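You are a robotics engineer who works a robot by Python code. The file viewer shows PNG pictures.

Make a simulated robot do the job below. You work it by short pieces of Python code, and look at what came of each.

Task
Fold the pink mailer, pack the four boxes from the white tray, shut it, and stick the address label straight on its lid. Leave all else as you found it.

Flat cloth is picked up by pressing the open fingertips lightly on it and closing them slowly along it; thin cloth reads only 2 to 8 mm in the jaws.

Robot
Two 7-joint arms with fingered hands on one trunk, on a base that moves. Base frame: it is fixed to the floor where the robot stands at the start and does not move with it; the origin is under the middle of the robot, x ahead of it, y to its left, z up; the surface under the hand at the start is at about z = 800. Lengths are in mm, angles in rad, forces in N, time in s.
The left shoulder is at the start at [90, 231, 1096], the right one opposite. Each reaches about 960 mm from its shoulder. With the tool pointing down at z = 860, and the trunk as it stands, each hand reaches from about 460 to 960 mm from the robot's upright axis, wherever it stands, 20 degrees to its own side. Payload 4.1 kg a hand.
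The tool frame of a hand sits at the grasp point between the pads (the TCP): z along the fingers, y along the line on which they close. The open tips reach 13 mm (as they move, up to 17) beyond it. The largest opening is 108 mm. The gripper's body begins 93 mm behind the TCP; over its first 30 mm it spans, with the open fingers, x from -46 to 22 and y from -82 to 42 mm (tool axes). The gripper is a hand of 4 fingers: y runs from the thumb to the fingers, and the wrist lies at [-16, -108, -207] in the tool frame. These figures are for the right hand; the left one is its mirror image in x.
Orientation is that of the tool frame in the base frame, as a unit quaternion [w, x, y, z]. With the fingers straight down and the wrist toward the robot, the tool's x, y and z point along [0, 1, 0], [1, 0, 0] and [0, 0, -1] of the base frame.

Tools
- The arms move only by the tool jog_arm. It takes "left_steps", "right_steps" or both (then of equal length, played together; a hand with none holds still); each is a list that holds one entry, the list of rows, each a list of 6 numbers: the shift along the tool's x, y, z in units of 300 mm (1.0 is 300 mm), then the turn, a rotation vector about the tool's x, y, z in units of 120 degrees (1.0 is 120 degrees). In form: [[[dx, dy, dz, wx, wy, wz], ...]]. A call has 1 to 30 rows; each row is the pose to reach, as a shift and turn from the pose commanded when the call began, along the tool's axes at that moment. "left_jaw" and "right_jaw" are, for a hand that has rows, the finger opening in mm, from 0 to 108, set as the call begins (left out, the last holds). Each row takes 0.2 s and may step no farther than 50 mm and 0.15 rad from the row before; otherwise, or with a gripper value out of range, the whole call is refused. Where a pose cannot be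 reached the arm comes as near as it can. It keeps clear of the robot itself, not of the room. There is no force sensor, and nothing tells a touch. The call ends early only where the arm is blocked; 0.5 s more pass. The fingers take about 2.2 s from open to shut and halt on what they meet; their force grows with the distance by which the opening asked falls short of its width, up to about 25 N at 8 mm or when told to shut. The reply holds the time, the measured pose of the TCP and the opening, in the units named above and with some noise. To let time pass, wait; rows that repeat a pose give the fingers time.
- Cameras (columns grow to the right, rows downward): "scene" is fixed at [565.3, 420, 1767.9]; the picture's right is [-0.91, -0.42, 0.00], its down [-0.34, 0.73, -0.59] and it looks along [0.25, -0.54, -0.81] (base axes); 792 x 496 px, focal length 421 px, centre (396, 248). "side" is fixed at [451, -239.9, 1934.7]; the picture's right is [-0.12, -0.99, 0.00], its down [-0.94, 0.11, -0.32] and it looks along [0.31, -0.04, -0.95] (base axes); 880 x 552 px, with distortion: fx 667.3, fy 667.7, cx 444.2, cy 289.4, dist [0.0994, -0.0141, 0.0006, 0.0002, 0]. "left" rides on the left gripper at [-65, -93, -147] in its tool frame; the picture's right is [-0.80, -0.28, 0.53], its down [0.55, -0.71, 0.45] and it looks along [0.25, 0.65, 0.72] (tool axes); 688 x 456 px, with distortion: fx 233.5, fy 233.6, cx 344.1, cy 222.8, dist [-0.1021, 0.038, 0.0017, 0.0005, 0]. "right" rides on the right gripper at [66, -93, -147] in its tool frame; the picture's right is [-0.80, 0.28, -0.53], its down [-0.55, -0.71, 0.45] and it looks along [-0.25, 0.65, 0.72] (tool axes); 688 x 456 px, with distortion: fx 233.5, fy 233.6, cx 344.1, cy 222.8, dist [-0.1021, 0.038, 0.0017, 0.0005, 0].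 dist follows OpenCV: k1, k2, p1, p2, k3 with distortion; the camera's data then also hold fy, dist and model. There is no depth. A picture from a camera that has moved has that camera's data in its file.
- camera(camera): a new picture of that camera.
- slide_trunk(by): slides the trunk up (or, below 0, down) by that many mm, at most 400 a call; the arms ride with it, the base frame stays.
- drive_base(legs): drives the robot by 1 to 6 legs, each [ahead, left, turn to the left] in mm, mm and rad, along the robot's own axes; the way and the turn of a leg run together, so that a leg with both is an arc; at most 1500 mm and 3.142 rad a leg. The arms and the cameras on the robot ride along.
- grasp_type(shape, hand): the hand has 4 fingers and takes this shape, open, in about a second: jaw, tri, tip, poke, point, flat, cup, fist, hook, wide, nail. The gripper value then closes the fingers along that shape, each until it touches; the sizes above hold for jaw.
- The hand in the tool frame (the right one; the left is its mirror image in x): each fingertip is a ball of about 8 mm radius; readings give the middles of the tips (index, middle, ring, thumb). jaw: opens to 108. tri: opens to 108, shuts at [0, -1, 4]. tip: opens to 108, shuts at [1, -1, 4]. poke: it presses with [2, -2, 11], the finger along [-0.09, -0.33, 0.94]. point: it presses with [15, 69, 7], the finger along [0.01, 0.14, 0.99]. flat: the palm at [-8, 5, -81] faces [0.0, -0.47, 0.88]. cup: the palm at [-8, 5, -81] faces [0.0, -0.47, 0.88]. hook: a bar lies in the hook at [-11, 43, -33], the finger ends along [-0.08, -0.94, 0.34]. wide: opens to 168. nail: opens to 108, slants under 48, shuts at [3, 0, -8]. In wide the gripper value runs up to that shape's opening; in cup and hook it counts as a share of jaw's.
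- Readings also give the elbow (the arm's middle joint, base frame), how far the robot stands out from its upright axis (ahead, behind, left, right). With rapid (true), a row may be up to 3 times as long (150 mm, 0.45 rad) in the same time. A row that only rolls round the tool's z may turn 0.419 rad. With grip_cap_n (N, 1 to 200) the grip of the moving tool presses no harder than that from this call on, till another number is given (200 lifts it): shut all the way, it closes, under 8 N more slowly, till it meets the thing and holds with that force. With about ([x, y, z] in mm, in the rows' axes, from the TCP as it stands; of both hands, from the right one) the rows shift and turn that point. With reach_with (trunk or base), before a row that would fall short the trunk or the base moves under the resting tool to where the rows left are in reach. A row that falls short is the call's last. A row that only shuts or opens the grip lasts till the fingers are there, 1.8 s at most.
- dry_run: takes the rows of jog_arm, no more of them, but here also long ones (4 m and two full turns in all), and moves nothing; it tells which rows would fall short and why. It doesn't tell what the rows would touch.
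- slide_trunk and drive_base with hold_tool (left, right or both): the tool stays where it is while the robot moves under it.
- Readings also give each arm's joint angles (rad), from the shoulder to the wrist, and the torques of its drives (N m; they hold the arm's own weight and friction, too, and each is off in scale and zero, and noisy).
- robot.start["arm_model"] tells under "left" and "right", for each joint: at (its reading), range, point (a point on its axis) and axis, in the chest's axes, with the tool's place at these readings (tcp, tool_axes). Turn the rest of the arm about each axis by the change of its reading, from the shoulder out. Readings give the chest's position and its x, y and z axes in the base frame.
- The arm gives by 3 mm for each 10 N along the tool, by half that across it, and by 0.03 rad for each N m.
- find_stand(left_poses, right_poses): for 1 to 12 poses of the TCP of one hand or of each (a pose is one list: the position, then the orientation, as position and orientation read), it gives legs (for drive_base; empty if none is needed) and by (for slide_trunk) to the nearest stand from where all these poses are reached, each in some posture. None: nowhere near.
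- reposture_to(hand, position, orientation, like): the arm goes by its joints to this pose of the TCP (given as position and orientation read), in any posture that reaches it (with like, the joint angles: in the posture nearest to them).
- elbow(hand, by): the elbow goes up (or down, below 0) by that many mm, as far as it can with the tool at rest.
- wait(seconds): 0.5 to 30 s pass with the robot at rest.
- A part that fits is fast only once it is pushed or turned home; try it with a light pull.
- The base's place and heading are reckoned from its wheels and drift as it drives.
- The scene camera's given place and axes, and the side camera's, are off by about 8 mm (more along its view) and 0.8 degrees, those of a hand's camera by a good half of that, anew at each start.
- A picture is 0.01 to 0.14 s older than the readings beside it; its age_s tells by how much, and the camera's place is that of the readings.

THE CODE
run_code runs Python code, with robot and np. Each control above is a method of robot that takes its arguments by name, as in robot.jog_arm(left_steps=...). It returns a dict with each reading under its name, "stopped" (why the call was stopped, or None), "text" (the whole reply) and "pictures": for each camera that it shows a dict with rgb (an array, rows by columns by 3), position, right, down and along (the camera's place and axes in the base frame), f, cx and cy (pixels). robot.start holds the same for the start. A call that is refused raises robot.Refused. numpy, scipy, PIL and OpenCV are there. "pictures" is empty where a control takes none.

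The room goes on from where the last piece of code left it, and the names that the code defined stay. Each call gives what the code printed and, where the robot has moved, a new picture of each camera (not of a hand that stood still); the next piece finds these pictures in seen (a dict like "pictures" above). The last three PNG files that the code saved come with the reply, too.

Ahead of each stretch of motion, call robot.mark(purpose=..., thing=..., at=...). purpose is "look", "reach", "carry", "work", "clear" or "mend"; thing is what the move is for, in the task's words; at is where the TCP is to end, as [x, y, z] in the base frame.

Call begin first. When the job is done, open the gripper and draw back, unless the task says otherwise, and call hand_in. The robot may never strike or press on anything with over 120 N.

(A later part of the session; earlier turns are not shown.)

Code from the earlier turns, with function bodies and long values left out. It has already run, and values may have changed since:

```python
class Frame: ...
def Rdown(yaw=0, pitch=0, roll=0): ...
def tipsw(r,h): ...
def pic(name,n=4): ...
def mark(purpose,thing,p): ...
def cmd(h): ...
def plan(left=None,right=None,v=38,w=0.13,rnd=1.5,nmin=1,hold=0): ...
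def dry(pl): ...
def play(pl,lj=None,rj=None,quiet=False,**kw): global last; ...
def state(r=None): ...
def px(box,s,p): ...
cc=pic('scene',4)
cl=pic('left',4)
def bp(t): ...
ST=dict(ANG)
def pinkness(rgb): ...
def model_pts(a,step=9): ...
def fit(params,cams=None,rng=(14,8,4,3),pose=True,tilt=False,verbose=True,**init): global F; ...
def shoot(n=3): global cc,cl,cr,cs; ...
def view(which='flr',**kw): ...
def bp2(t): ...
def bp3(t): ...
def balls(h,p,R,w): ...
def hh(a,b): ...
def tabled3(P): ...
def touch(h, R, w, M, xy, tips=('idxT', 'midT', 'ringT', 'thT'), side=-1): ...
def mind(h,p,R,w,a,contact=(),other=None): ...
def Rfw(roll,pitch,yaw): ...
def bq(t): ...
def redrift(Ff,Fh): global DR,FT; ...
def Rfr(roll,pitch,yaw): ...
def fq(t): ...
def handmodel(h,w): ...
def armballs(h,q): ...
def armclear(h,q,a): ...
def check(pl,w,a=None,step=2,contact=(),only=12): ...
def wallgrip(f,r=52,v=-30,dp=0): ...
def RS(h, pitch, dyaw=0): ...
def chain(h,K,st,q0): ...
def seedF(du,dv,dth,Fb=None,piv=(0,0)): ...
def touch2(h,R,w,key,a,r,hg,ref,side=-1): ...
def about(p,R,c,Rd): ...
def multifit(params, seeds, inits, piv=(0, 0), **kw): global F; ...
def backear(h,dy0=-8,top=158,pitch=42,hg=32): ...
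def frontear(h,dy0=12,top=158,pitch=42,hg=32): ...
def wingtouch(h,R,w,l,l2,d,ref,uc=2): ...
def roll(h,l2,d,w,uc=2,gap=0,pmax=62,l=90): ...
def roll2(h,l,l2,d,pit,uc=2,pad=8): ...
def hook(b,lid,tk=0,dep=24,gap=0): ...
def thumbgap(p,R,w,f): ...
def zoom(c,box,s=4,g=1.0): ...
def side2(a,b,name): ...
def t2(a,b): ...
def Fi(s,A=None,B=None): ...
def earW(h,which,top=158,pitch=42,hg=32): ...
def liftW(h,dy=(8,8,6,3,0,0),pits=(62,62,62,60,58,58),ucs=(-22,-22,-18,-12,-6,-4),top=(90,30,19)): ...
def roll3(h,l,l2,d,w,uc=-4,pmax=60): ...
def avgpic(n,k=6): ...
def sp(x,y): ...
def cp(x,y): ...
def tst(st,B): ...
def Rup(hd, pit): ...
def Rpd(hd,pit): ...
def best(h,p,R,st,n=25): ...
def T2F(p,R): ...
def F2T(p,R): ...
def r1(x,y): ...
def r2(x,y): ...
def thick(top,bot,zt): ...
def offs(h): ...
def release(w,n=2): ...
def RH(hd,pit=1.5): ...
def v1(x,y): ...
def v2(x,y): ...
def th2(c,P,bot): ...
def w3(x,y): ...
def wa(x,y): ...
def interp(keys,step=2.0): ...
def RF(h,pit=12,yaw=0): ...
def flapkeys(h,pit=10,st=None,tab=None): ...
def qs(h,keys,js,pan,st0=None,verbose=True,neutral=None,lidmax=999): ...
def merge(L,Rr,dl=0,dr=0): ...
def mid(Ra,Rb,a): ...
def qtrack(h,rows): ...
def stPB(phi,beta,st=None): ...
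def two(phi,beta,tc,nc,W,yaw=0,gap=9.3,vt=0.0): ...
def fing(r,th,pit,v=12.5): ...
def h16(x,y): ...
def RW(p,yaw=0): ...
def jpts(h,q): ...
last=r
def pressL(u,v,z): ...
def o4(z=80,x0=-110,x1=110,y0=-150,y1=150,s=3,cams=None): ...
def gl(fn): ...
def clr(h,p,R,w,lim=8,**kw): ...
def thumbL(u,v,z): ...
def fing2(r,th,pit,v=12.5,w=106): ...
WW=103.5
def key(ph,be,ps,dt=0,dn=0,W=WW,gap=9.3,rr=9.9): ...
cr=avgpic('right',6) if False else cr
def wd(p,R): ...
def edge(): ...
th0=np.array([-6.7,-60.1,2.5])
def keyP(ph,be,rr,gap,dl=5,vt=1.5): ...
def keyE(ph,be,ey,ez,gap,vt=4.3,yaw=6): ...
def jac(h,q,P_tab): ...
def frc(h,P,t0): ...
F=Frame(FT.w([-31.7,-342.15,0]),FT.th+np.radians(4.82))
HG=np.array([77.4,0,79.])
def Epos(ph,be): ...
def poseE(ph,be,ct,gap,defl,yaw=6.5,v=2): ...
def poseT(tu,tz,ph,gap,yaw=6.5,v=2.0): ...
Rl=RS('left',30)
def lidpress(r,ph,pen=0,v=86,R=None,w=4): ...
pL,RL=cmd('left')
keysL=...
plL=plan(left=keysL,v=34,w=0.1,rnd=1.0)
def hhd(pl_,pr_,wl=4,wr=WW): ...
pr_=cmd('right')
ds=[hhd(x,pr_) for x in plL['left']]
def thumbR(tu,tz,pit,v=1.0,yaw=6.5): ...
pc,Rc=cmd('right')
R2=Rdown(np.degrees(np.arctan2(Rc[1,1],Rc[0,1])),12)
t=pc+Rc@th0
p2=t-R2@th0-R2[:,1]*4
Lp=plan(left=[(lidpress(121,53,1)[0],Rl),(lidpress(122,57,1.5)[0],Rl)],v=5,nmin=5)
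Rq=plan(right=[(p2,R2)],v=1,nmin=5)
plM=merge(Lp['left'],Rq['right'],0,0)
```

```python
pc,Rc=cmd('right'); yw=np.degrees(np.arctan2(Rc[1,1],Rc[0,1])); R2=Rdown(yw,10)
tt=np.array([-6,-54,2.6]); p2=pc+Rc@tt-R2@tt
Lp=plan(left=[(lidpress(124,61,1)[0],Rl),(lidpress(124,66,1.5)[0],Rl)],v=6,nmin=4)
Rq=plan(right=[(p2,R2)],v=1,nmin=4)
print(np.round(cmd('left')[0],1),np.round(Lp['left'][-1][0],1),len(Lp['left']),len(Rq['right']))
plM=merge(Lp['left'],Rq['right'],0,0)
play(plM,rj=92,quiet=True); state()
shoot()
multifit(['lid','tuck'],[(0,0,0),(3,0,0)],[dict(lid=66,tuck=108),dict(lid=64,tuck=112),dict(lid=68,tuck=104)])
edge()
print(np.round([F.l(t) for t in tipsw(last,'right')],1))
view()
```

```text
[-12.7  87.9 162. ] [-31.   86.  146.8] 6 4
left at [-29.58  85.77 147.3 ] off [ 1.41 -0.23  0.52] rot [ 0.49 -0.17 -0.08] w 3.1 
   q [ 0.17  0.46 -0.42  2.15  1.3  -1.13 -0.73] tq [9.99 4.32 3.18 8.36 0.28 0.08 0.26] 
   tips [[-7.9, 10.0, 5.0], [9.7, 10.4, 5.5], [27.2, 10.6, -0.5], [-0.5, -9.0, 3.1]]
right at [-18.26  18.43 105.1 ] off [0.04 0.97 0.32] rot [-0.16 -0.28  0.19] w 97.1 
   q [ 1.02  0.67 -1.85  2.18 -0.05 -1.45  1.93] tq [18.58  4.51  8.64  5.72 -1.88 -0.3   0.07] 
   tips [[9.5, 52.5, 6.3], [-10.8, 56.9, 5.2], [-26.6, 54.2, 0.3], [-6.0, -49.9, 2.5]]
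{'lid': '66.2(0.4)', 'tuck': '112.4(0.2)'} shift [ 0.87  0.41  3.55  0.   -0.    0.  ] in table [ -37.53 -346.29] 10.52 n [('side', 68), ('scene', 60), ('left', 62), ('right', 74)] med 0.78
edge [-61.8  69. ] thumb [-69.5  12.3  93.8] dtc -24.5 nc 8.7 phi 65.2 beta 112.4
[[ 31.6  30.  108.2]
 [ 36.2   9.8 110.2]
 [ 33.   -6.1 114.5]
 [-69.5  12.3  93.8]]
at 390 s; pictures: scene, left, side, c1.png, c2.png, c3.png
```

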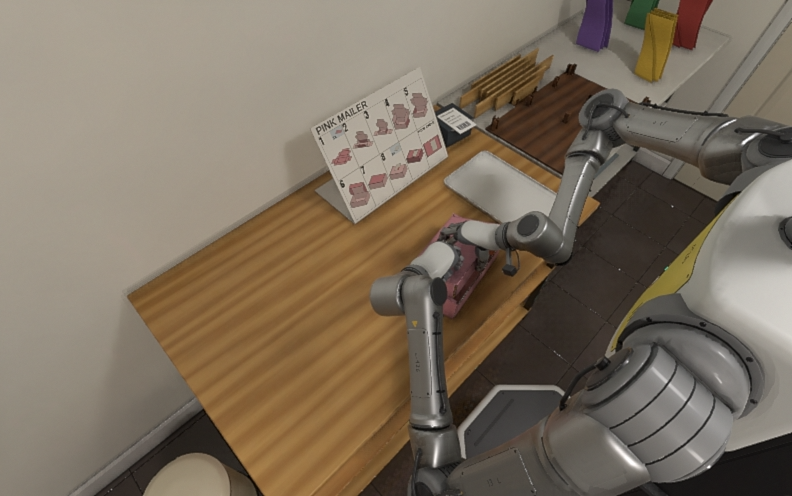

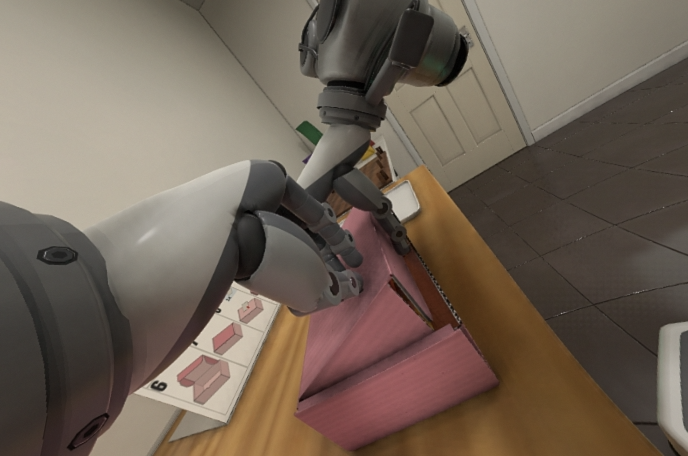

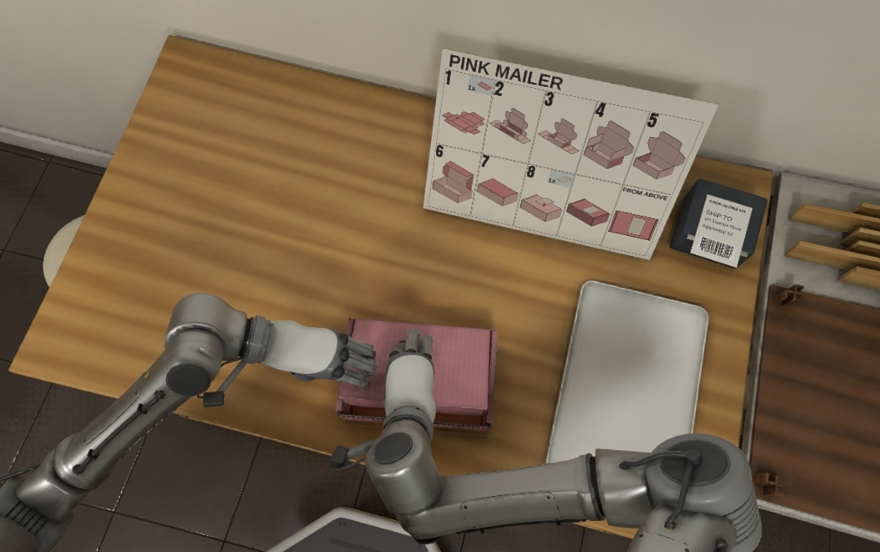

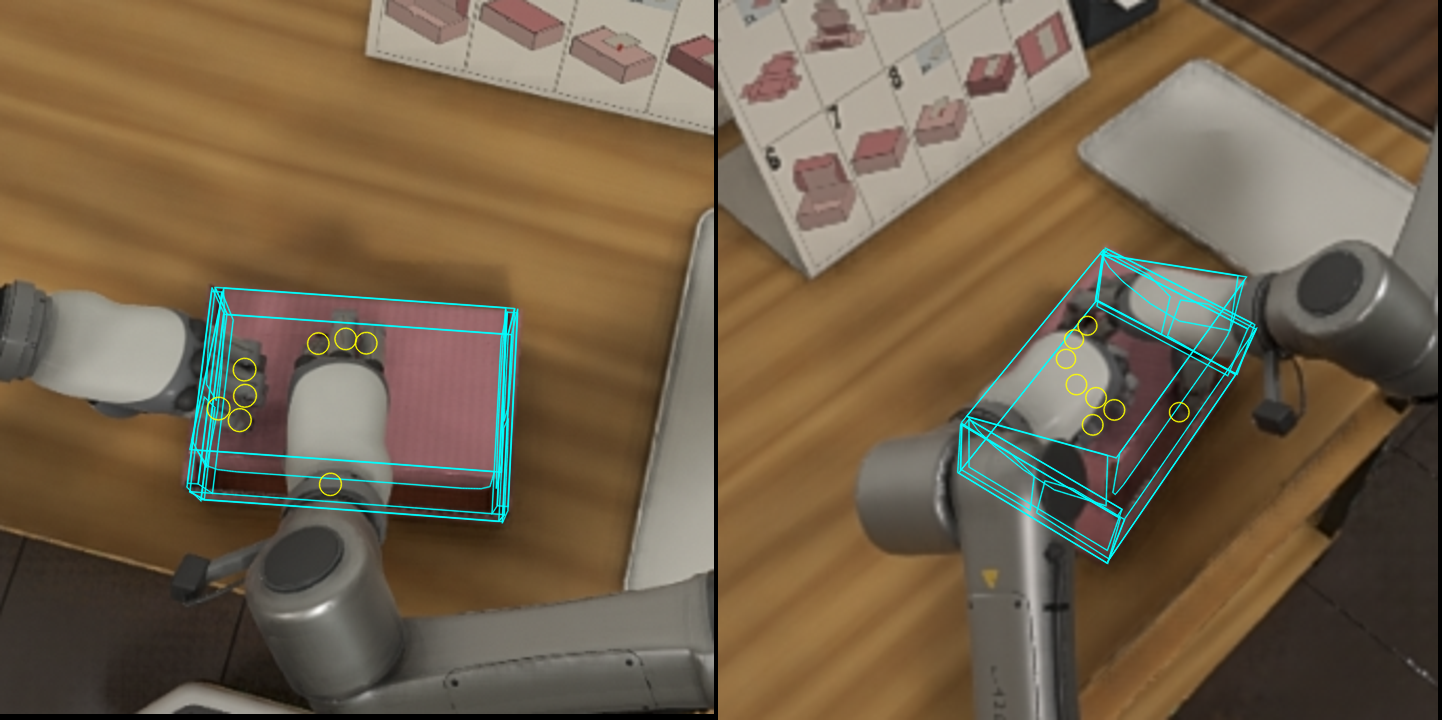

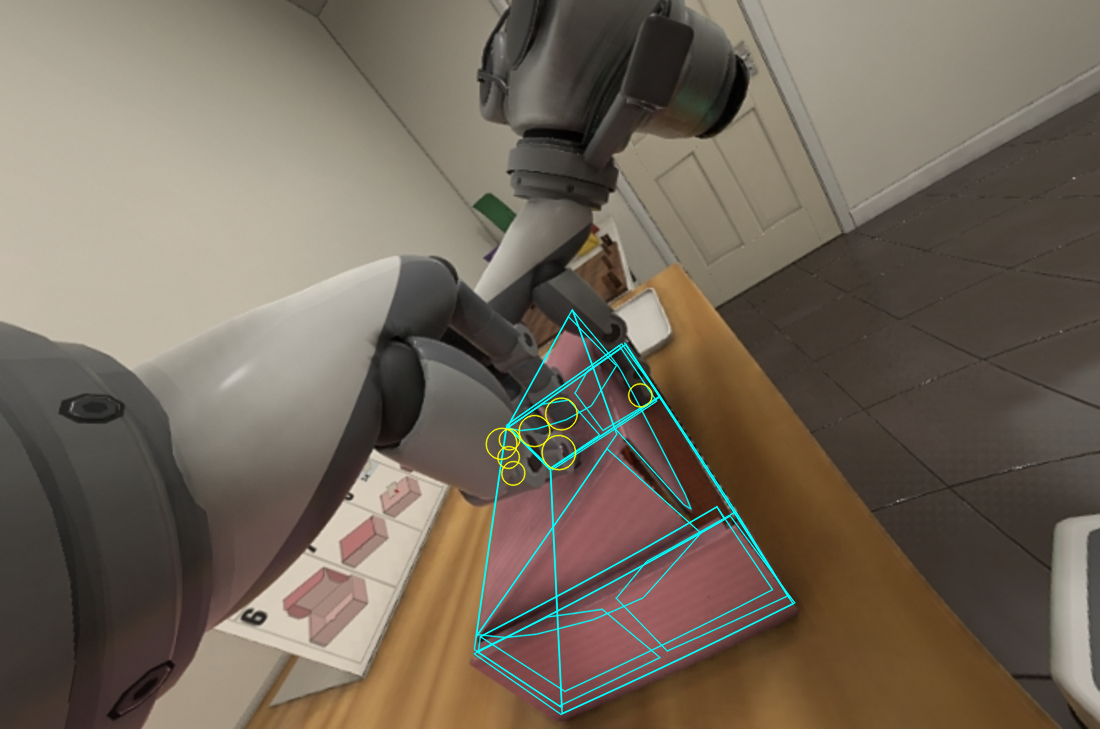

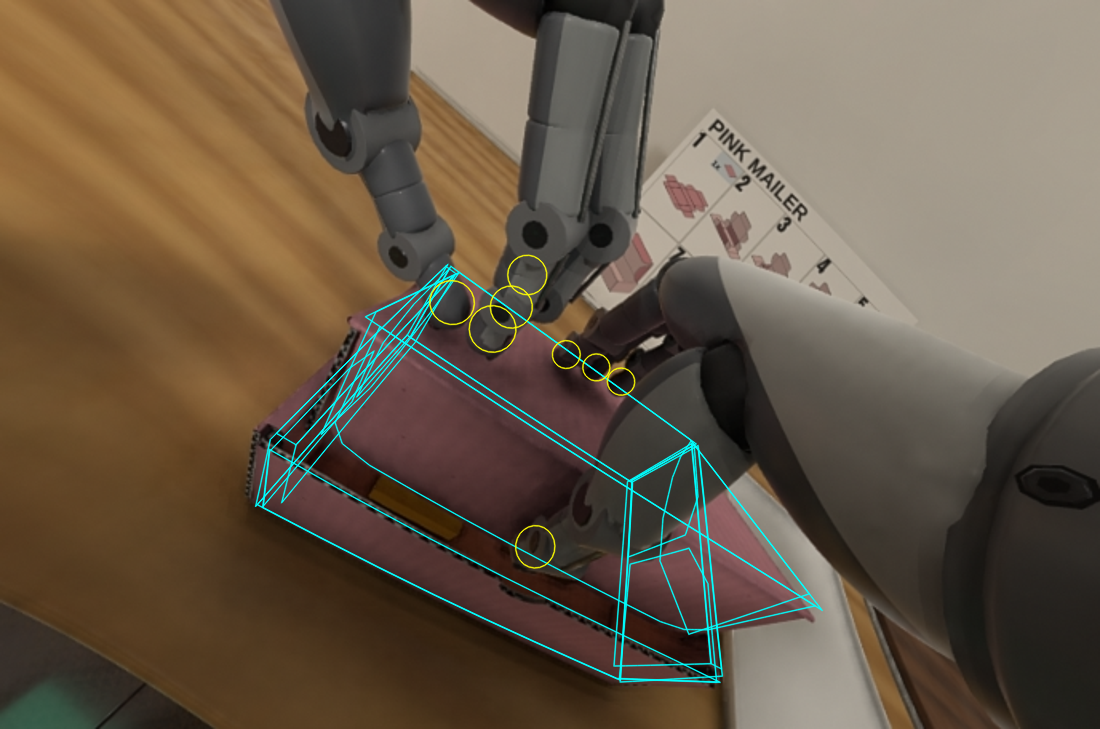

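```python
Fk=F; STk=dict(ST)
F=Frame(F.w([0,5,0]),F.th-np.radians(0.5)); ST.update(lid=68,tuck=110)
fit(['lid','tuck'],cams=dict(left=cl,right=cr),rng=(8,5,3,3)); edge()
print(np.round([F.l(t) for t in tipsw(last,'right')],1)); print(np.round([F.l(t) for t in tipsw(last,'left')],1))
view()
```

```text
{'lid': '67.7(0.4)', 'tuck': '114.1(0.2)'} shift [-2.12 -0.99  0.11  0.   -0.    0.  ] in table [ -40.35 -342.72] 10.12 n [('left', 58), ('right', 73)] med 0.68
edge [-59.4  65.2] thumb [-67.4   7.8  93.8] dtc -28.6 nc 7.6 phi 66.7 beta 114.1
[[ 33.5  26.2 108.2]
 [ 38.2   6.  110.2]
 [ 35.2  -9.9 114.5]
 [-67.4   7.8  93.8]]
[[-35.1  72.3 147.9]
 [-17.5  70.8 147.7]
 [  0.1  72.6 153. ]
 [-26.7  89.4 140.2]]
at 390 s; pictures: c1.png, c2.png, c3.png
```

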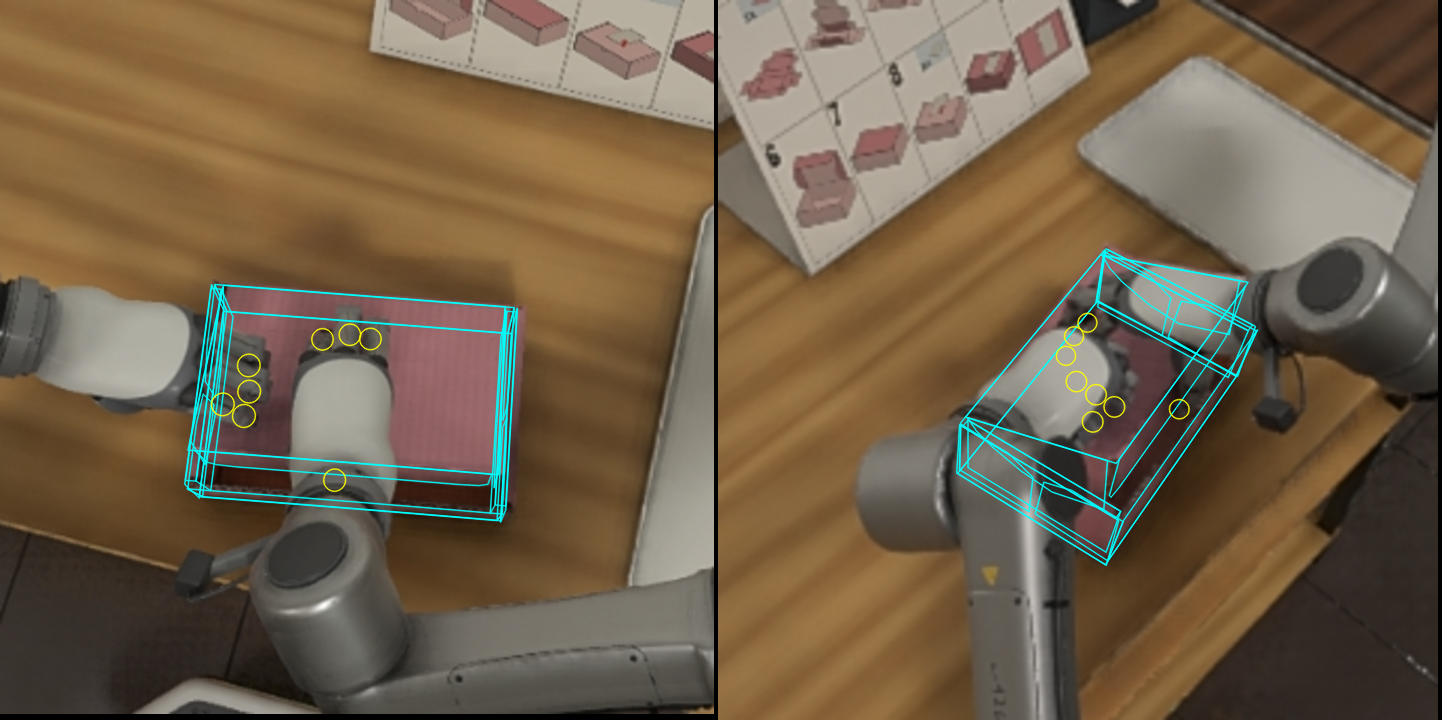

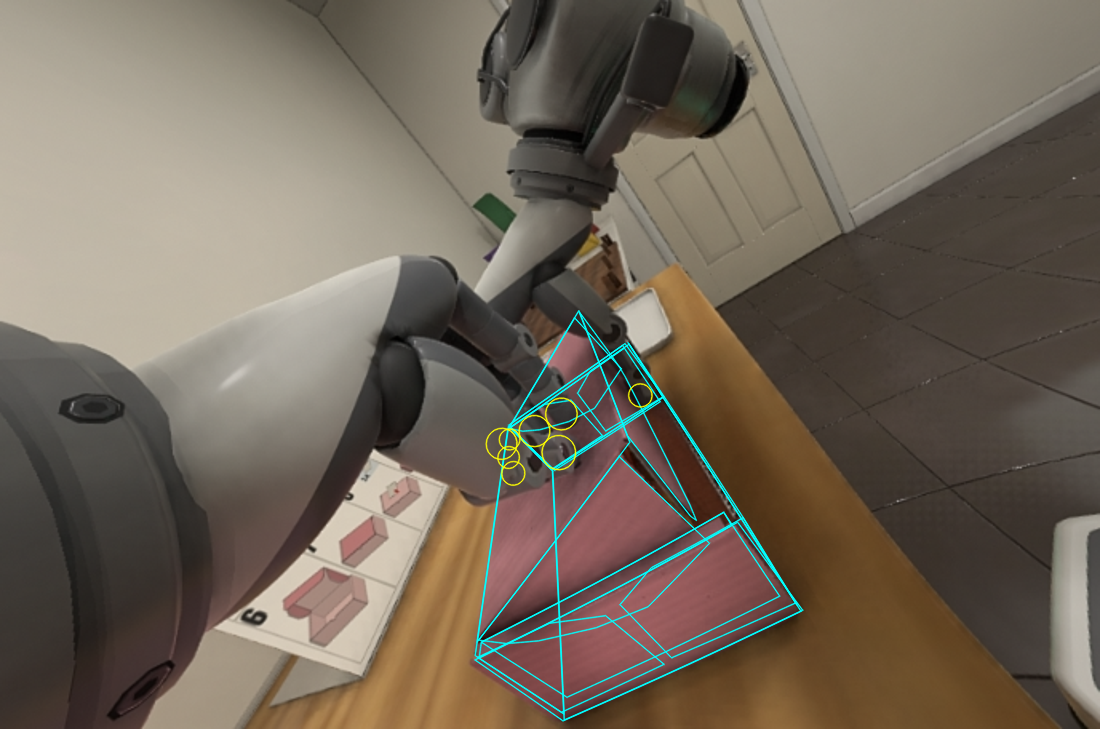

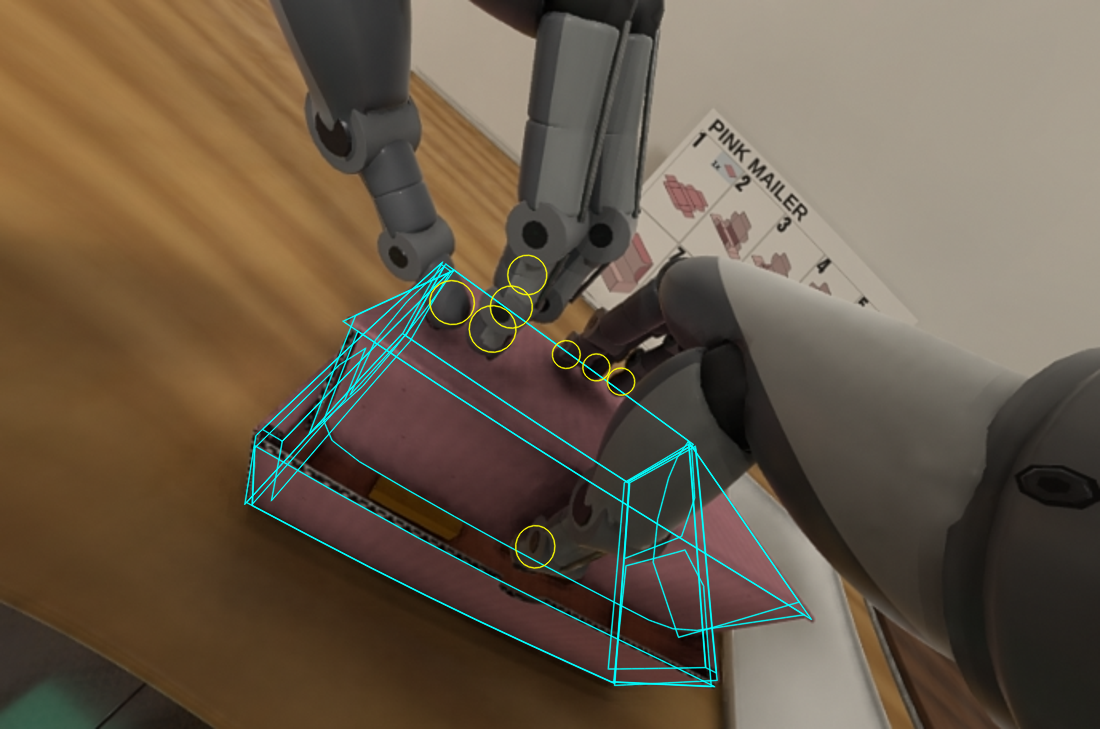

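```python
pc,Rc=cmd('right')
kr=[(pc+np.array([-12,0,7]),Rc,7),(pc+np.array([-22,-2,22]),Rc,12),(pc+np.array([-24,-18,62]),Rc,25),(pc+np.array([-10,-110,115]),Rdown(0,20),38)]
Rq=plan(right=kr,v=36,w=0.1,rnd=0.8)
kl=[(lidpress(125,72,2,v=84)[0],Rl),(lidpress(127,80,3,v=82)[0],Rl),(lidpress(128,87,4,v=80)[0],Rl),(lidpress(128,90,6,v=80)[0],Rl,4)]
Lp=plan(left=kl,v=9,rnd=0.5)
print(len(Rq['right']),len(Lp['left']))
plN=merge(Lp['left'],Rq['right'],3,0)
print(clr('left',lidpress(128,90,0,v=80)[0],Rl,4,lim=10,lid=91,tuck=90))
print(min(hhd(a,b,4,108)[0] for a,b in zip(plN['left'],plN['right'])))
for p,R in Rq['right'][:6]: print(np.round(p),clr('right',p,R,104,lim=5,tuck=98))
qtrack('right',Rq['right'])
rr_=dry(plN)
```

```text
9 9
['thT-lid 2o']
23.1
[-23.  14. 107.] ['thT-tuck -1o']
[-29.  14. 110.] []
[-35.  13. 117.] []
[-41.  11. 129.] []
[-42.   3. 150.] []
[-42. -13. 172.] []
right 0 [ 0.38  0.49 -1.17  2.14 -0.21 -1.45  1.17] 0.47
right 3 [ 0.08  0.2  -0.86  2.19 -0.33 -1.45  0.68] 0.42
right 6 [ 0.08  0.23 -0.72  2.36 -0.27 -1.51  0.55] 0.25
right 8 [ 0.09  0.4  -0.65  2.44 -0.19 -1.43  0.63] 0.17
rows 12 every row is in reach
left fingertips at the last pose, as now bent (base frame): [[633.0, -130.0, 893.0], [651.0, -133.0, 893.0], [668.0, -134.0, 898.0], [643.0, -114.0, 885.0]]
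right fingertips at the last pose, as now bent (base frame): [[684.0, -296.0, 1032.0], [685.0, -316.0, 1035.0], [678.0, -332.0, 1038.0], [586.0, -293.0, 1000.0]]
at 390 s; pictures: scene, side
```

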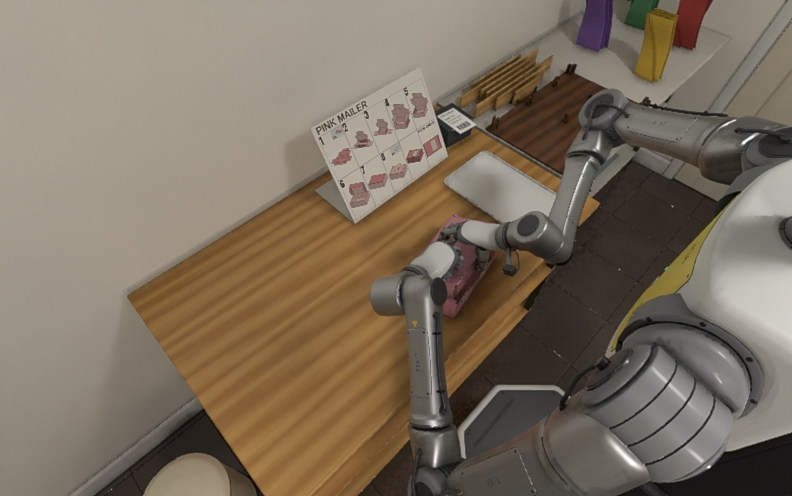

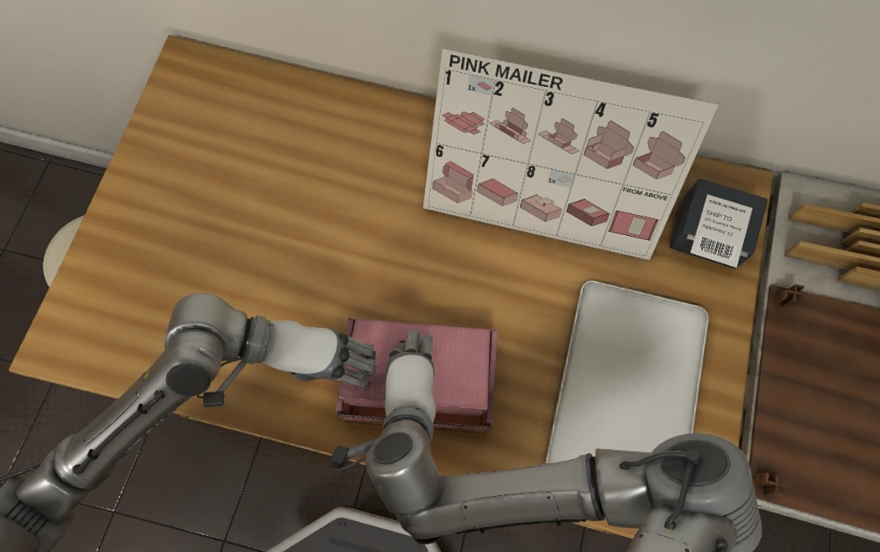

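```python
kr=[(pc+np.array([-12,0,7]),Rc,7),(pc+np.array([-22,-2,22]),Rc,12),(pc+np.array([-18,-16,62]),Rc,25),(pc+np.array([60,-120,100]),Rdown(-5,12),38)]
Rq=plan(right=kr,v=36,w=0.1,rnd=0.8)
plN=merge(Lp['left'],Rq['right'],3,0)
print(min(hhd(a,b,4,108)[0] for a,b in zip(plN['left'],plN['right'])))
mark('work','pink mailer lid',lidpress(128,90,6,v=80)[0])
play(plN,rj=108,quiet=True); state()
frc('left',[-50,88,80],[9.99,4.32,3.18,8.36,0.28,0.08,0.26])
ST.update(lid=90,tuck=92); shoot()
fit(['lid','f','b'])
print(np.round([F.l(t) for t in tipsw(last,'left')],1))
view()
```

```text
23.1
left at [-49.63  79.18  93.6 ] off [ 0.31 -0.82  0.85] rot [ 0.45 -0.   -0.29] w 4.0 
   q [ 0.06  0.42 -0.46  2.11  1.22 -1.06 -0.81] tq [7.35 2.29 2.06 8.43 0.07 0.26 0.24] 
   tips [[-7.9, 10.0, 5.0], [9.7, 10.4, 5.5], [27.2, 10.6, -0.5], [-1.1, -8.0, 1.9]]
right at [  43.35 -106.38  204.5 ] off [ 2.4  -0.62 -0.28] rot [ 0.17  0.21 -0.17] w 107.3 
   q [ 1.15  1.01 -1.72  2.29  0.13 -1.29  1.87] tq [17.81  5.74  8.48  4.74 -1.51 -0.23  0.06] 
   tips [[8.8, 59.9, 4.0], [-9.2, 61.3, 4.3], [-26.5, 62.1, 0.9], [-6.3, -60.7, 1.8]]
left force on the thing [ 0.1 -3.2 -2.6] res [-2.31 -1.09  0.04  0.65 -0.38  0.15 -0.  ]
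{'lid': '89.0(1.3)', 'f': '88.6(0.2)', 'b': '96.8(0.6)'} shift [ 8.65  1.36  6.72  0.   -0.   -0.  ] in table [ -32.08 -339.87] 16.85 n [('side', 26), ('scene', 38), ('left', 53), ('right', 18)] med 1.07
[[-58.   74.   94.2]
 [-40.6  71.3  93.9]
 [-22.9  71.9  99.3]
 [-49.1  90.2  88. ]]
at 392 s; pictures: scene, right, left, side, c1.png, c2.png, c3.png
```

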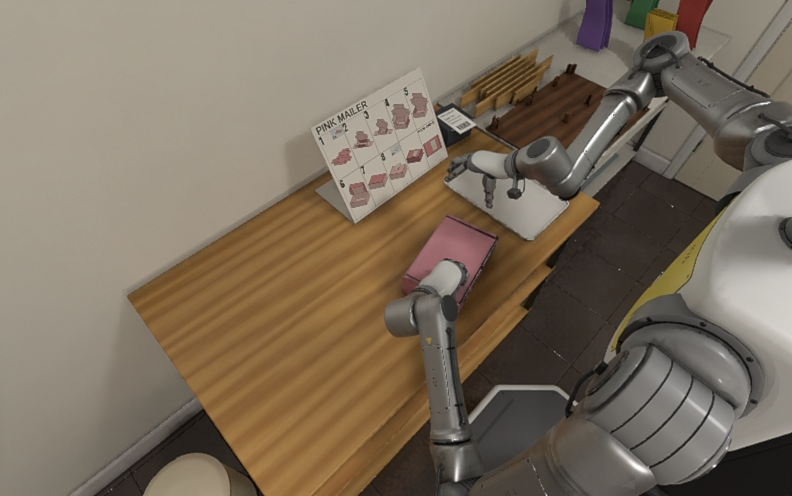

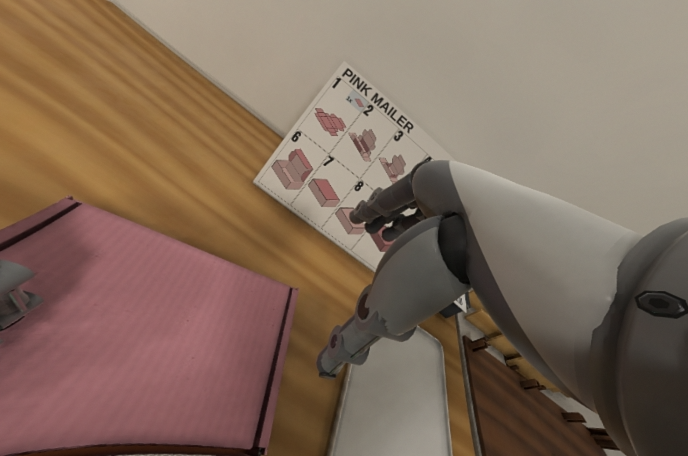

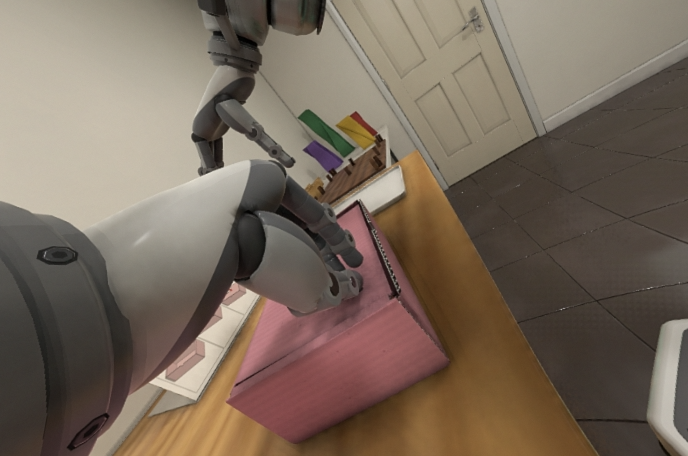

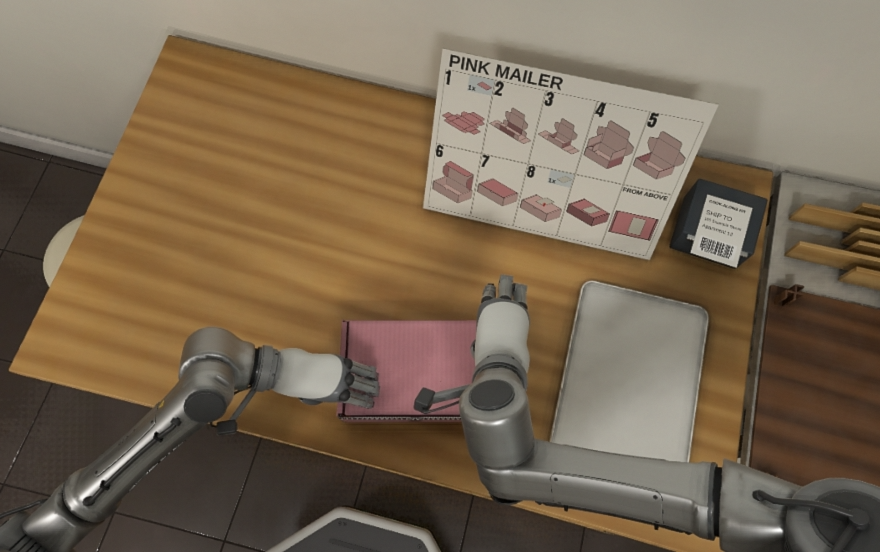

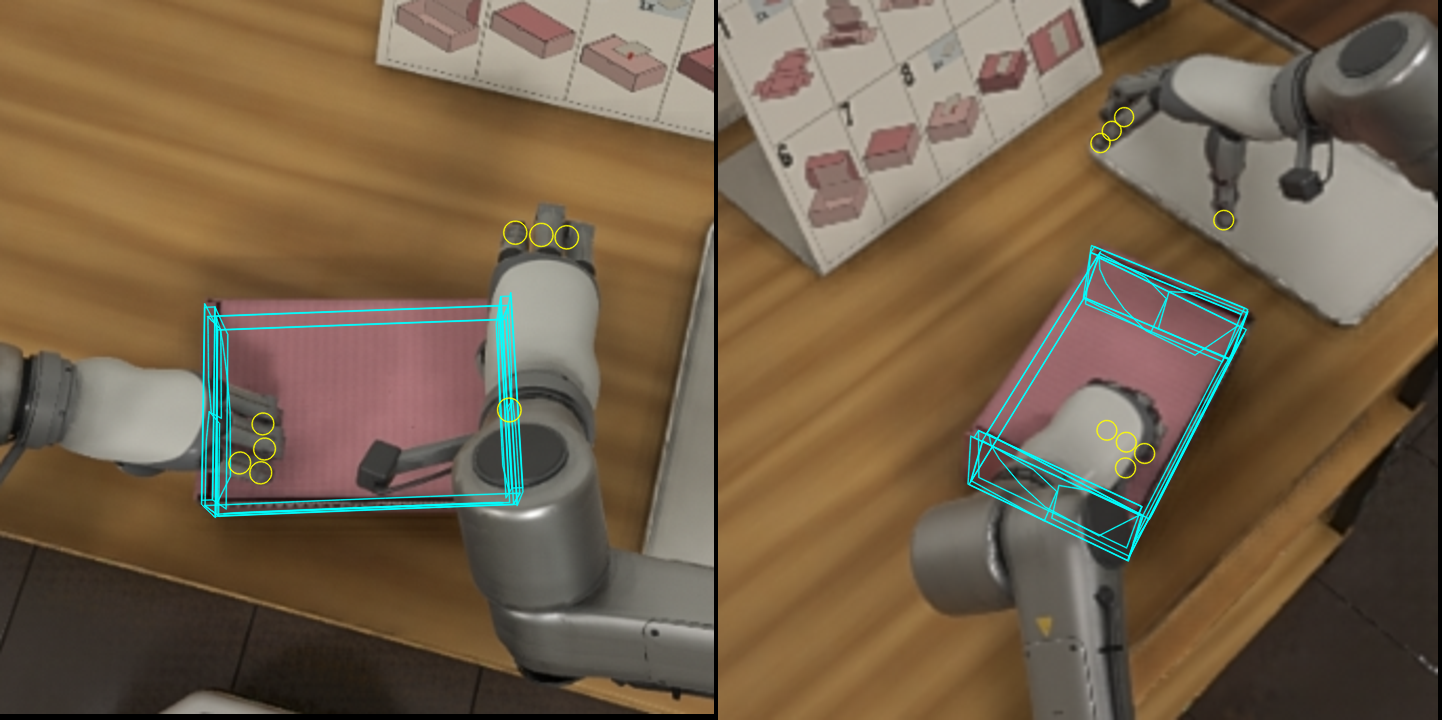

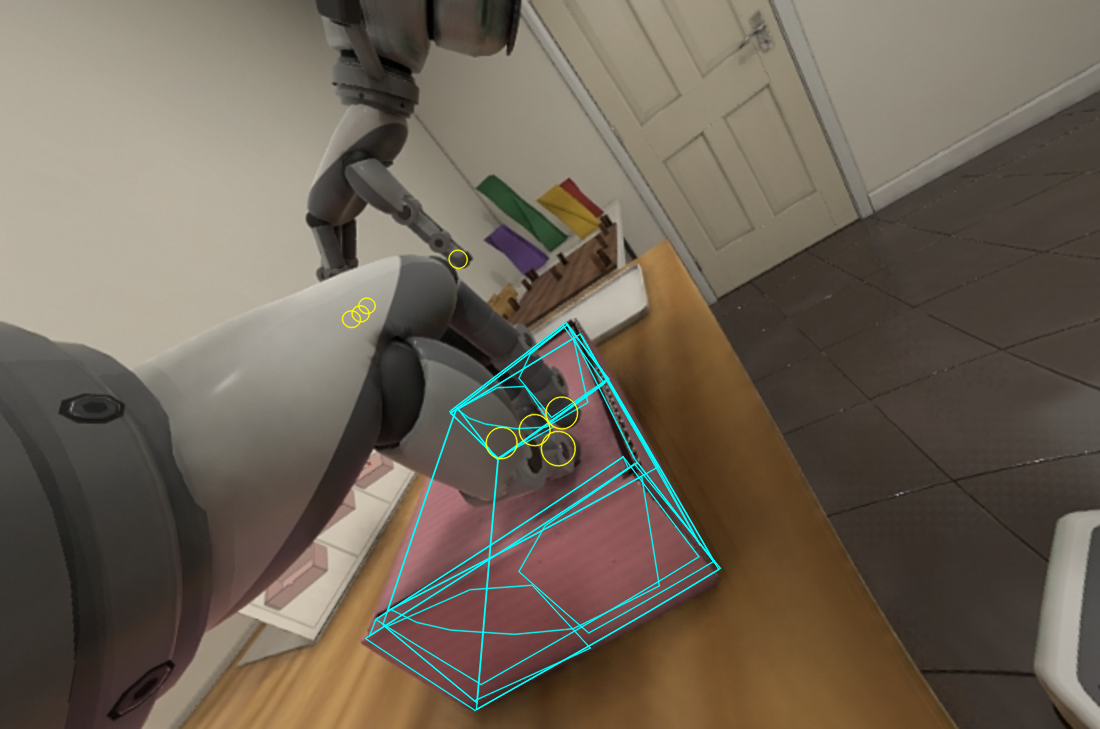

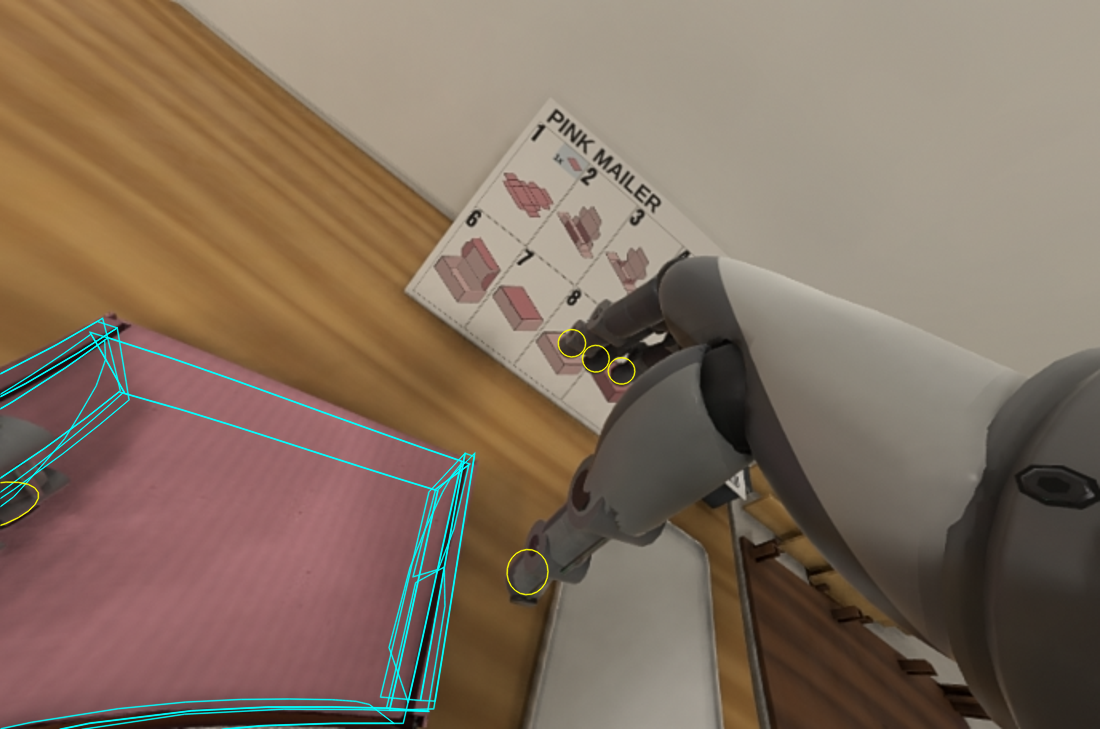

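```python
ST.update(b=89,f=87,lid=91,tuck=88,dl=90.5,dr=90)
F=Frame(F.w([1,1,0]),F.th-np.radians(1.7))
multifit(['lid'],[(0,0,0),(2,2,-0.7),(-2,1,0.5),(0,3,0)],[dict(lid=91),dict(lid=93)])
fit(['lid','f','b'],rng=(5,4,3,3))
print(np.round([F.l(t) for t in tipsw(last,'left')],1))
c8=avgpic('side',6); s8=cc
o4(cams=[c8,cr])
a=zoom(cl,(300,180,480,380),5,1.5); b=zoom(cr,(180,270,320,456),5,1.5); side2(a,b,'z2.png')
```

```text
{'lid': '89.7(0.3)'} shift [ 1.98 -1.83  0.47  0.    0.   -0.  ] in table [ -27.63 -337.45] 14.91 n [('side', 59), ('scene', 73), ('left', 72), ('right', 27)] med 1.37
{'lid': '90.1(0.2)', 'f': '90.3(0.1)', 'b': '92.9(0.3)'} shift [-4.03 -1.01  0.11 -0.    0.   -0.  ] in table [ -31.26 -339.46] 15.03 n [('side', 46), ('scene', 75), ('left', 86), ('right', 37)] med 0.68
[[-61.2  71.9  94.2]
 [-43.7  69.7  93.9]
 [-26.   70.9  99.3]
 [-52.9  88.4  88. ]]
at 392 s; pictures: z1.png, z2.png
```

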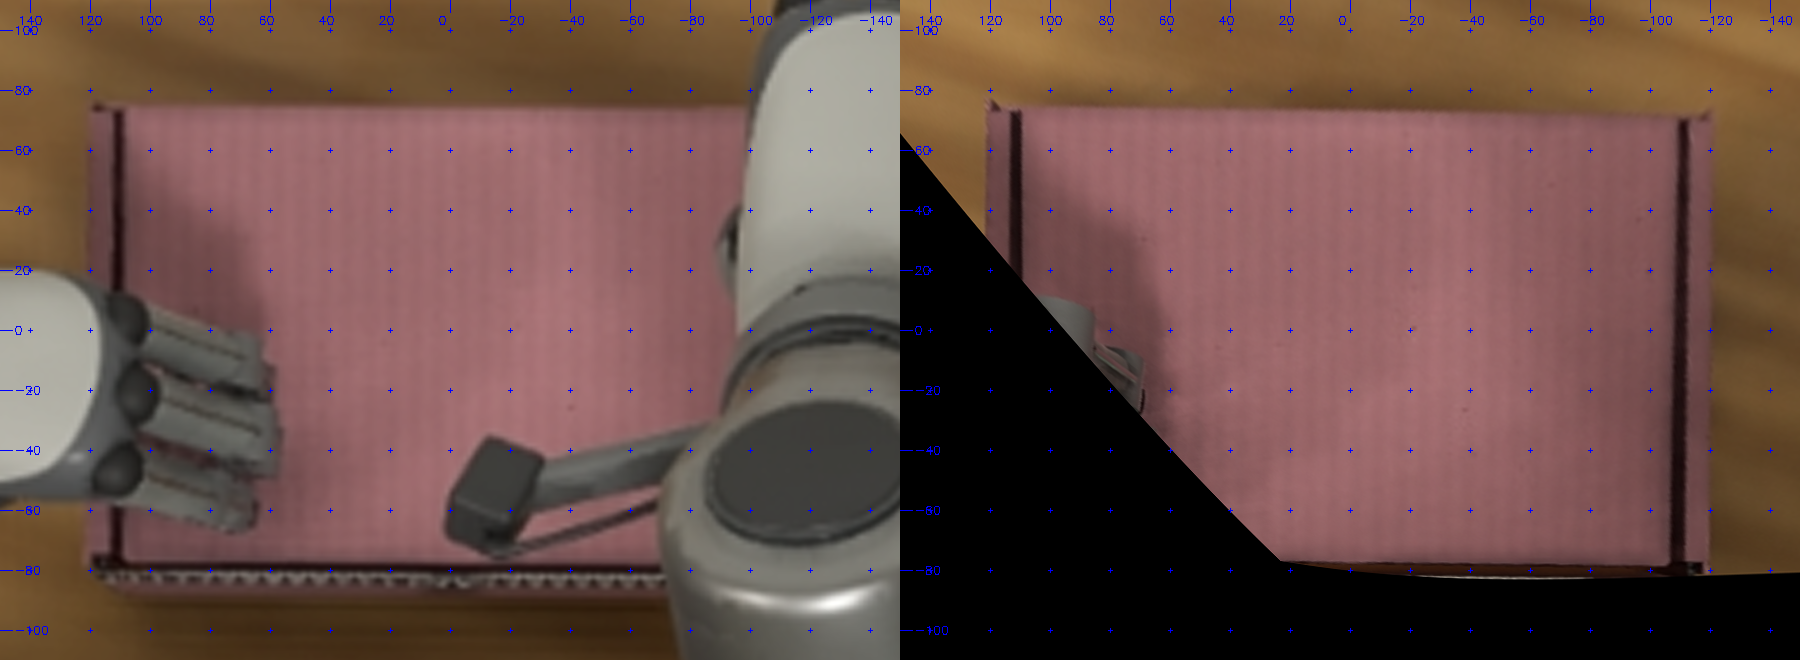

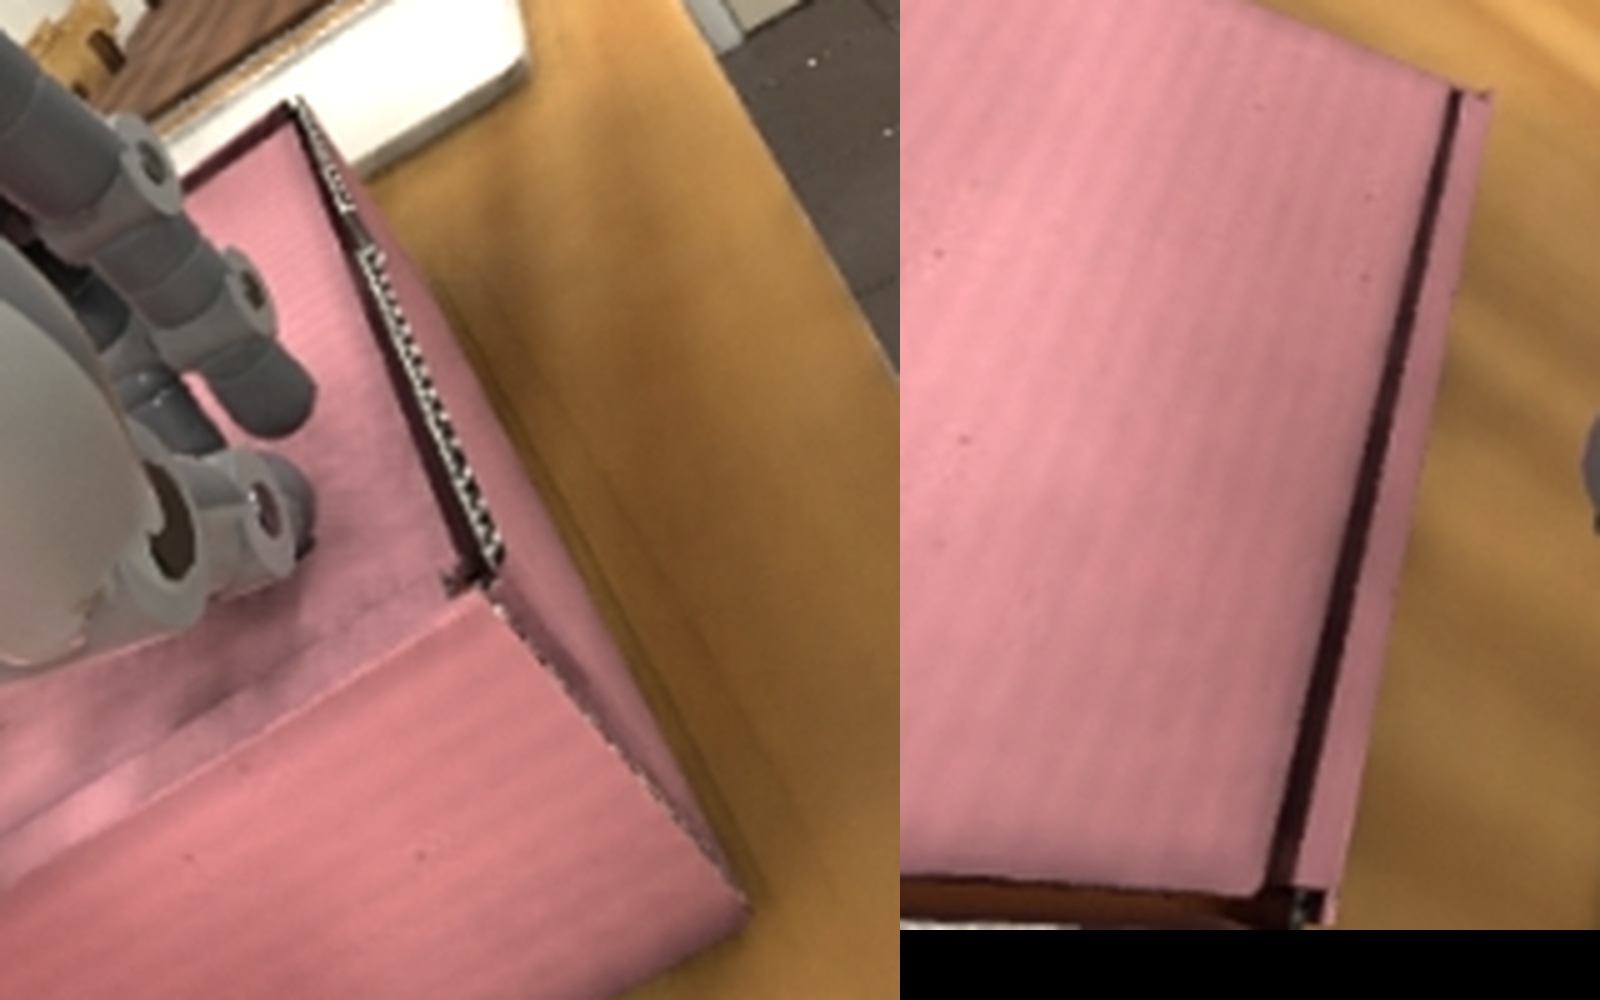

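```python
F=Frame(F.w([-1,0,0]),F.th); ST.update(b=91,f=87,lid=89,tuck=88)
pL,RL=cmd('left')
plO=plan(left=[(pL+np.array([0,0,-5]),RL,2.5)],rnd=0)
play(plO,quiet=True); state()
frc('left',[-52,88,80],[7.35,2.29,2.06,8.43,0.07,0.26,0.24])
print(np.round([F.l(t) for t in tipsw(last,'left')],1))
cl0=pic('left')
mark('clear','pink mailer lid',pL+np.array([0,0,16]))
plO=plan(left=[(pL+np.array([0,0,16]),RL,6)],rnd=0)
play(plO,quiet=True); state()
print(np.round([F.l(t) for t in tipsw(last,'left')],1))
shoot()
a=zoom(cl0,(300,180,480,380),5,1.5); b=zoom(cl,(300,180,480,380),5,1.5); side2(a,b,'z2.png')
```

```text
left at [-52.72  84.4   91.6 ] off [-1.17  1.23  3.85] rot [ 0.45 -0.26 -0.23] w 3.6 
   q [ 0.06  0.42 -0.46  2.1   1.22 -1.05 -0.82] tq [ 5.37  2.97 -0.03  5.21 -0.22 -0.72  0.13] 
   tips [[-7.9, 10.0, 5.0], [9.7, 10.4, 5.5], [27.2, 10.6, -0.5], [-0.9, -6.7, 2.6]]
right at [  24.21 -108.81  205.3 ] off [1.07 0.86 0.52] rot [ 0.01  0.19 -0.11] w 107.3 
   q [ 1.15  1.01 -1.72  2.29  0.13 -1.29  1.87] tq [18.29  6.14  8.71  4.21 -1.46 -0.09  0.04] 
   tips [[8.8, 59.9, 4.0], [-9.2, 61.3, 4.3], [-26.5, 62.1, 0.9], [-6.3, -60.7, 1.8]]
left force on the thing [-0.6 -2.3 -8.4] res [ 0.73  0.12  0.02 -0.16  0.08 -0.09 -0.03]
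[[-61.6  74.   92.1]
 [-44.1  71.8  92. ]
 [-26.5  73.   97.4]
 [-53.2  89.   86. ]]
left at [-51.51  82.31 109.6 ] off [ 0.04 -0.87  0.85] rot [ 0.45 -0.18 -0.37] w 3.9 
   q [ 0.07  0.43 -0.46  2.14  1.22 -1.07 -0.77] tq [ 9.87  2.97  3.79 10.17  0.25  0.6   0.28] 
   tips [[-7.9, 10.0, 5.0], [9.7, 10.4, 5.5], [27.2, 10.6, -0.5], [-1.1, -10.6, 2.7]]
right at [  25.62 -110.88  205.2 ] off [ 2.48 -1.21  0.42] rot [ 0.18  0.2  -0.17] w 107.3 
   q [ 1.15  1.01 -1.72  2.29  0.13 -1.3   1.87] tq [17.61  6.36  8.55  4.38 -1.45 -0.15  0.04] 
   tips [[8.8, 59.9, 4.0], [-9.2, 61.3, 4.3], [-26.5, 62.1, 0.9], [-6.3, -60.7, 1.8]]
[[-60.4  71.9 110.2]
 [-42.9  69.7 110. ]
 [-25.3  70.9 115.3]
 [-51.9  90.3 102. ]]
at 395 s; pictures: scene, left, side, z2.png
```

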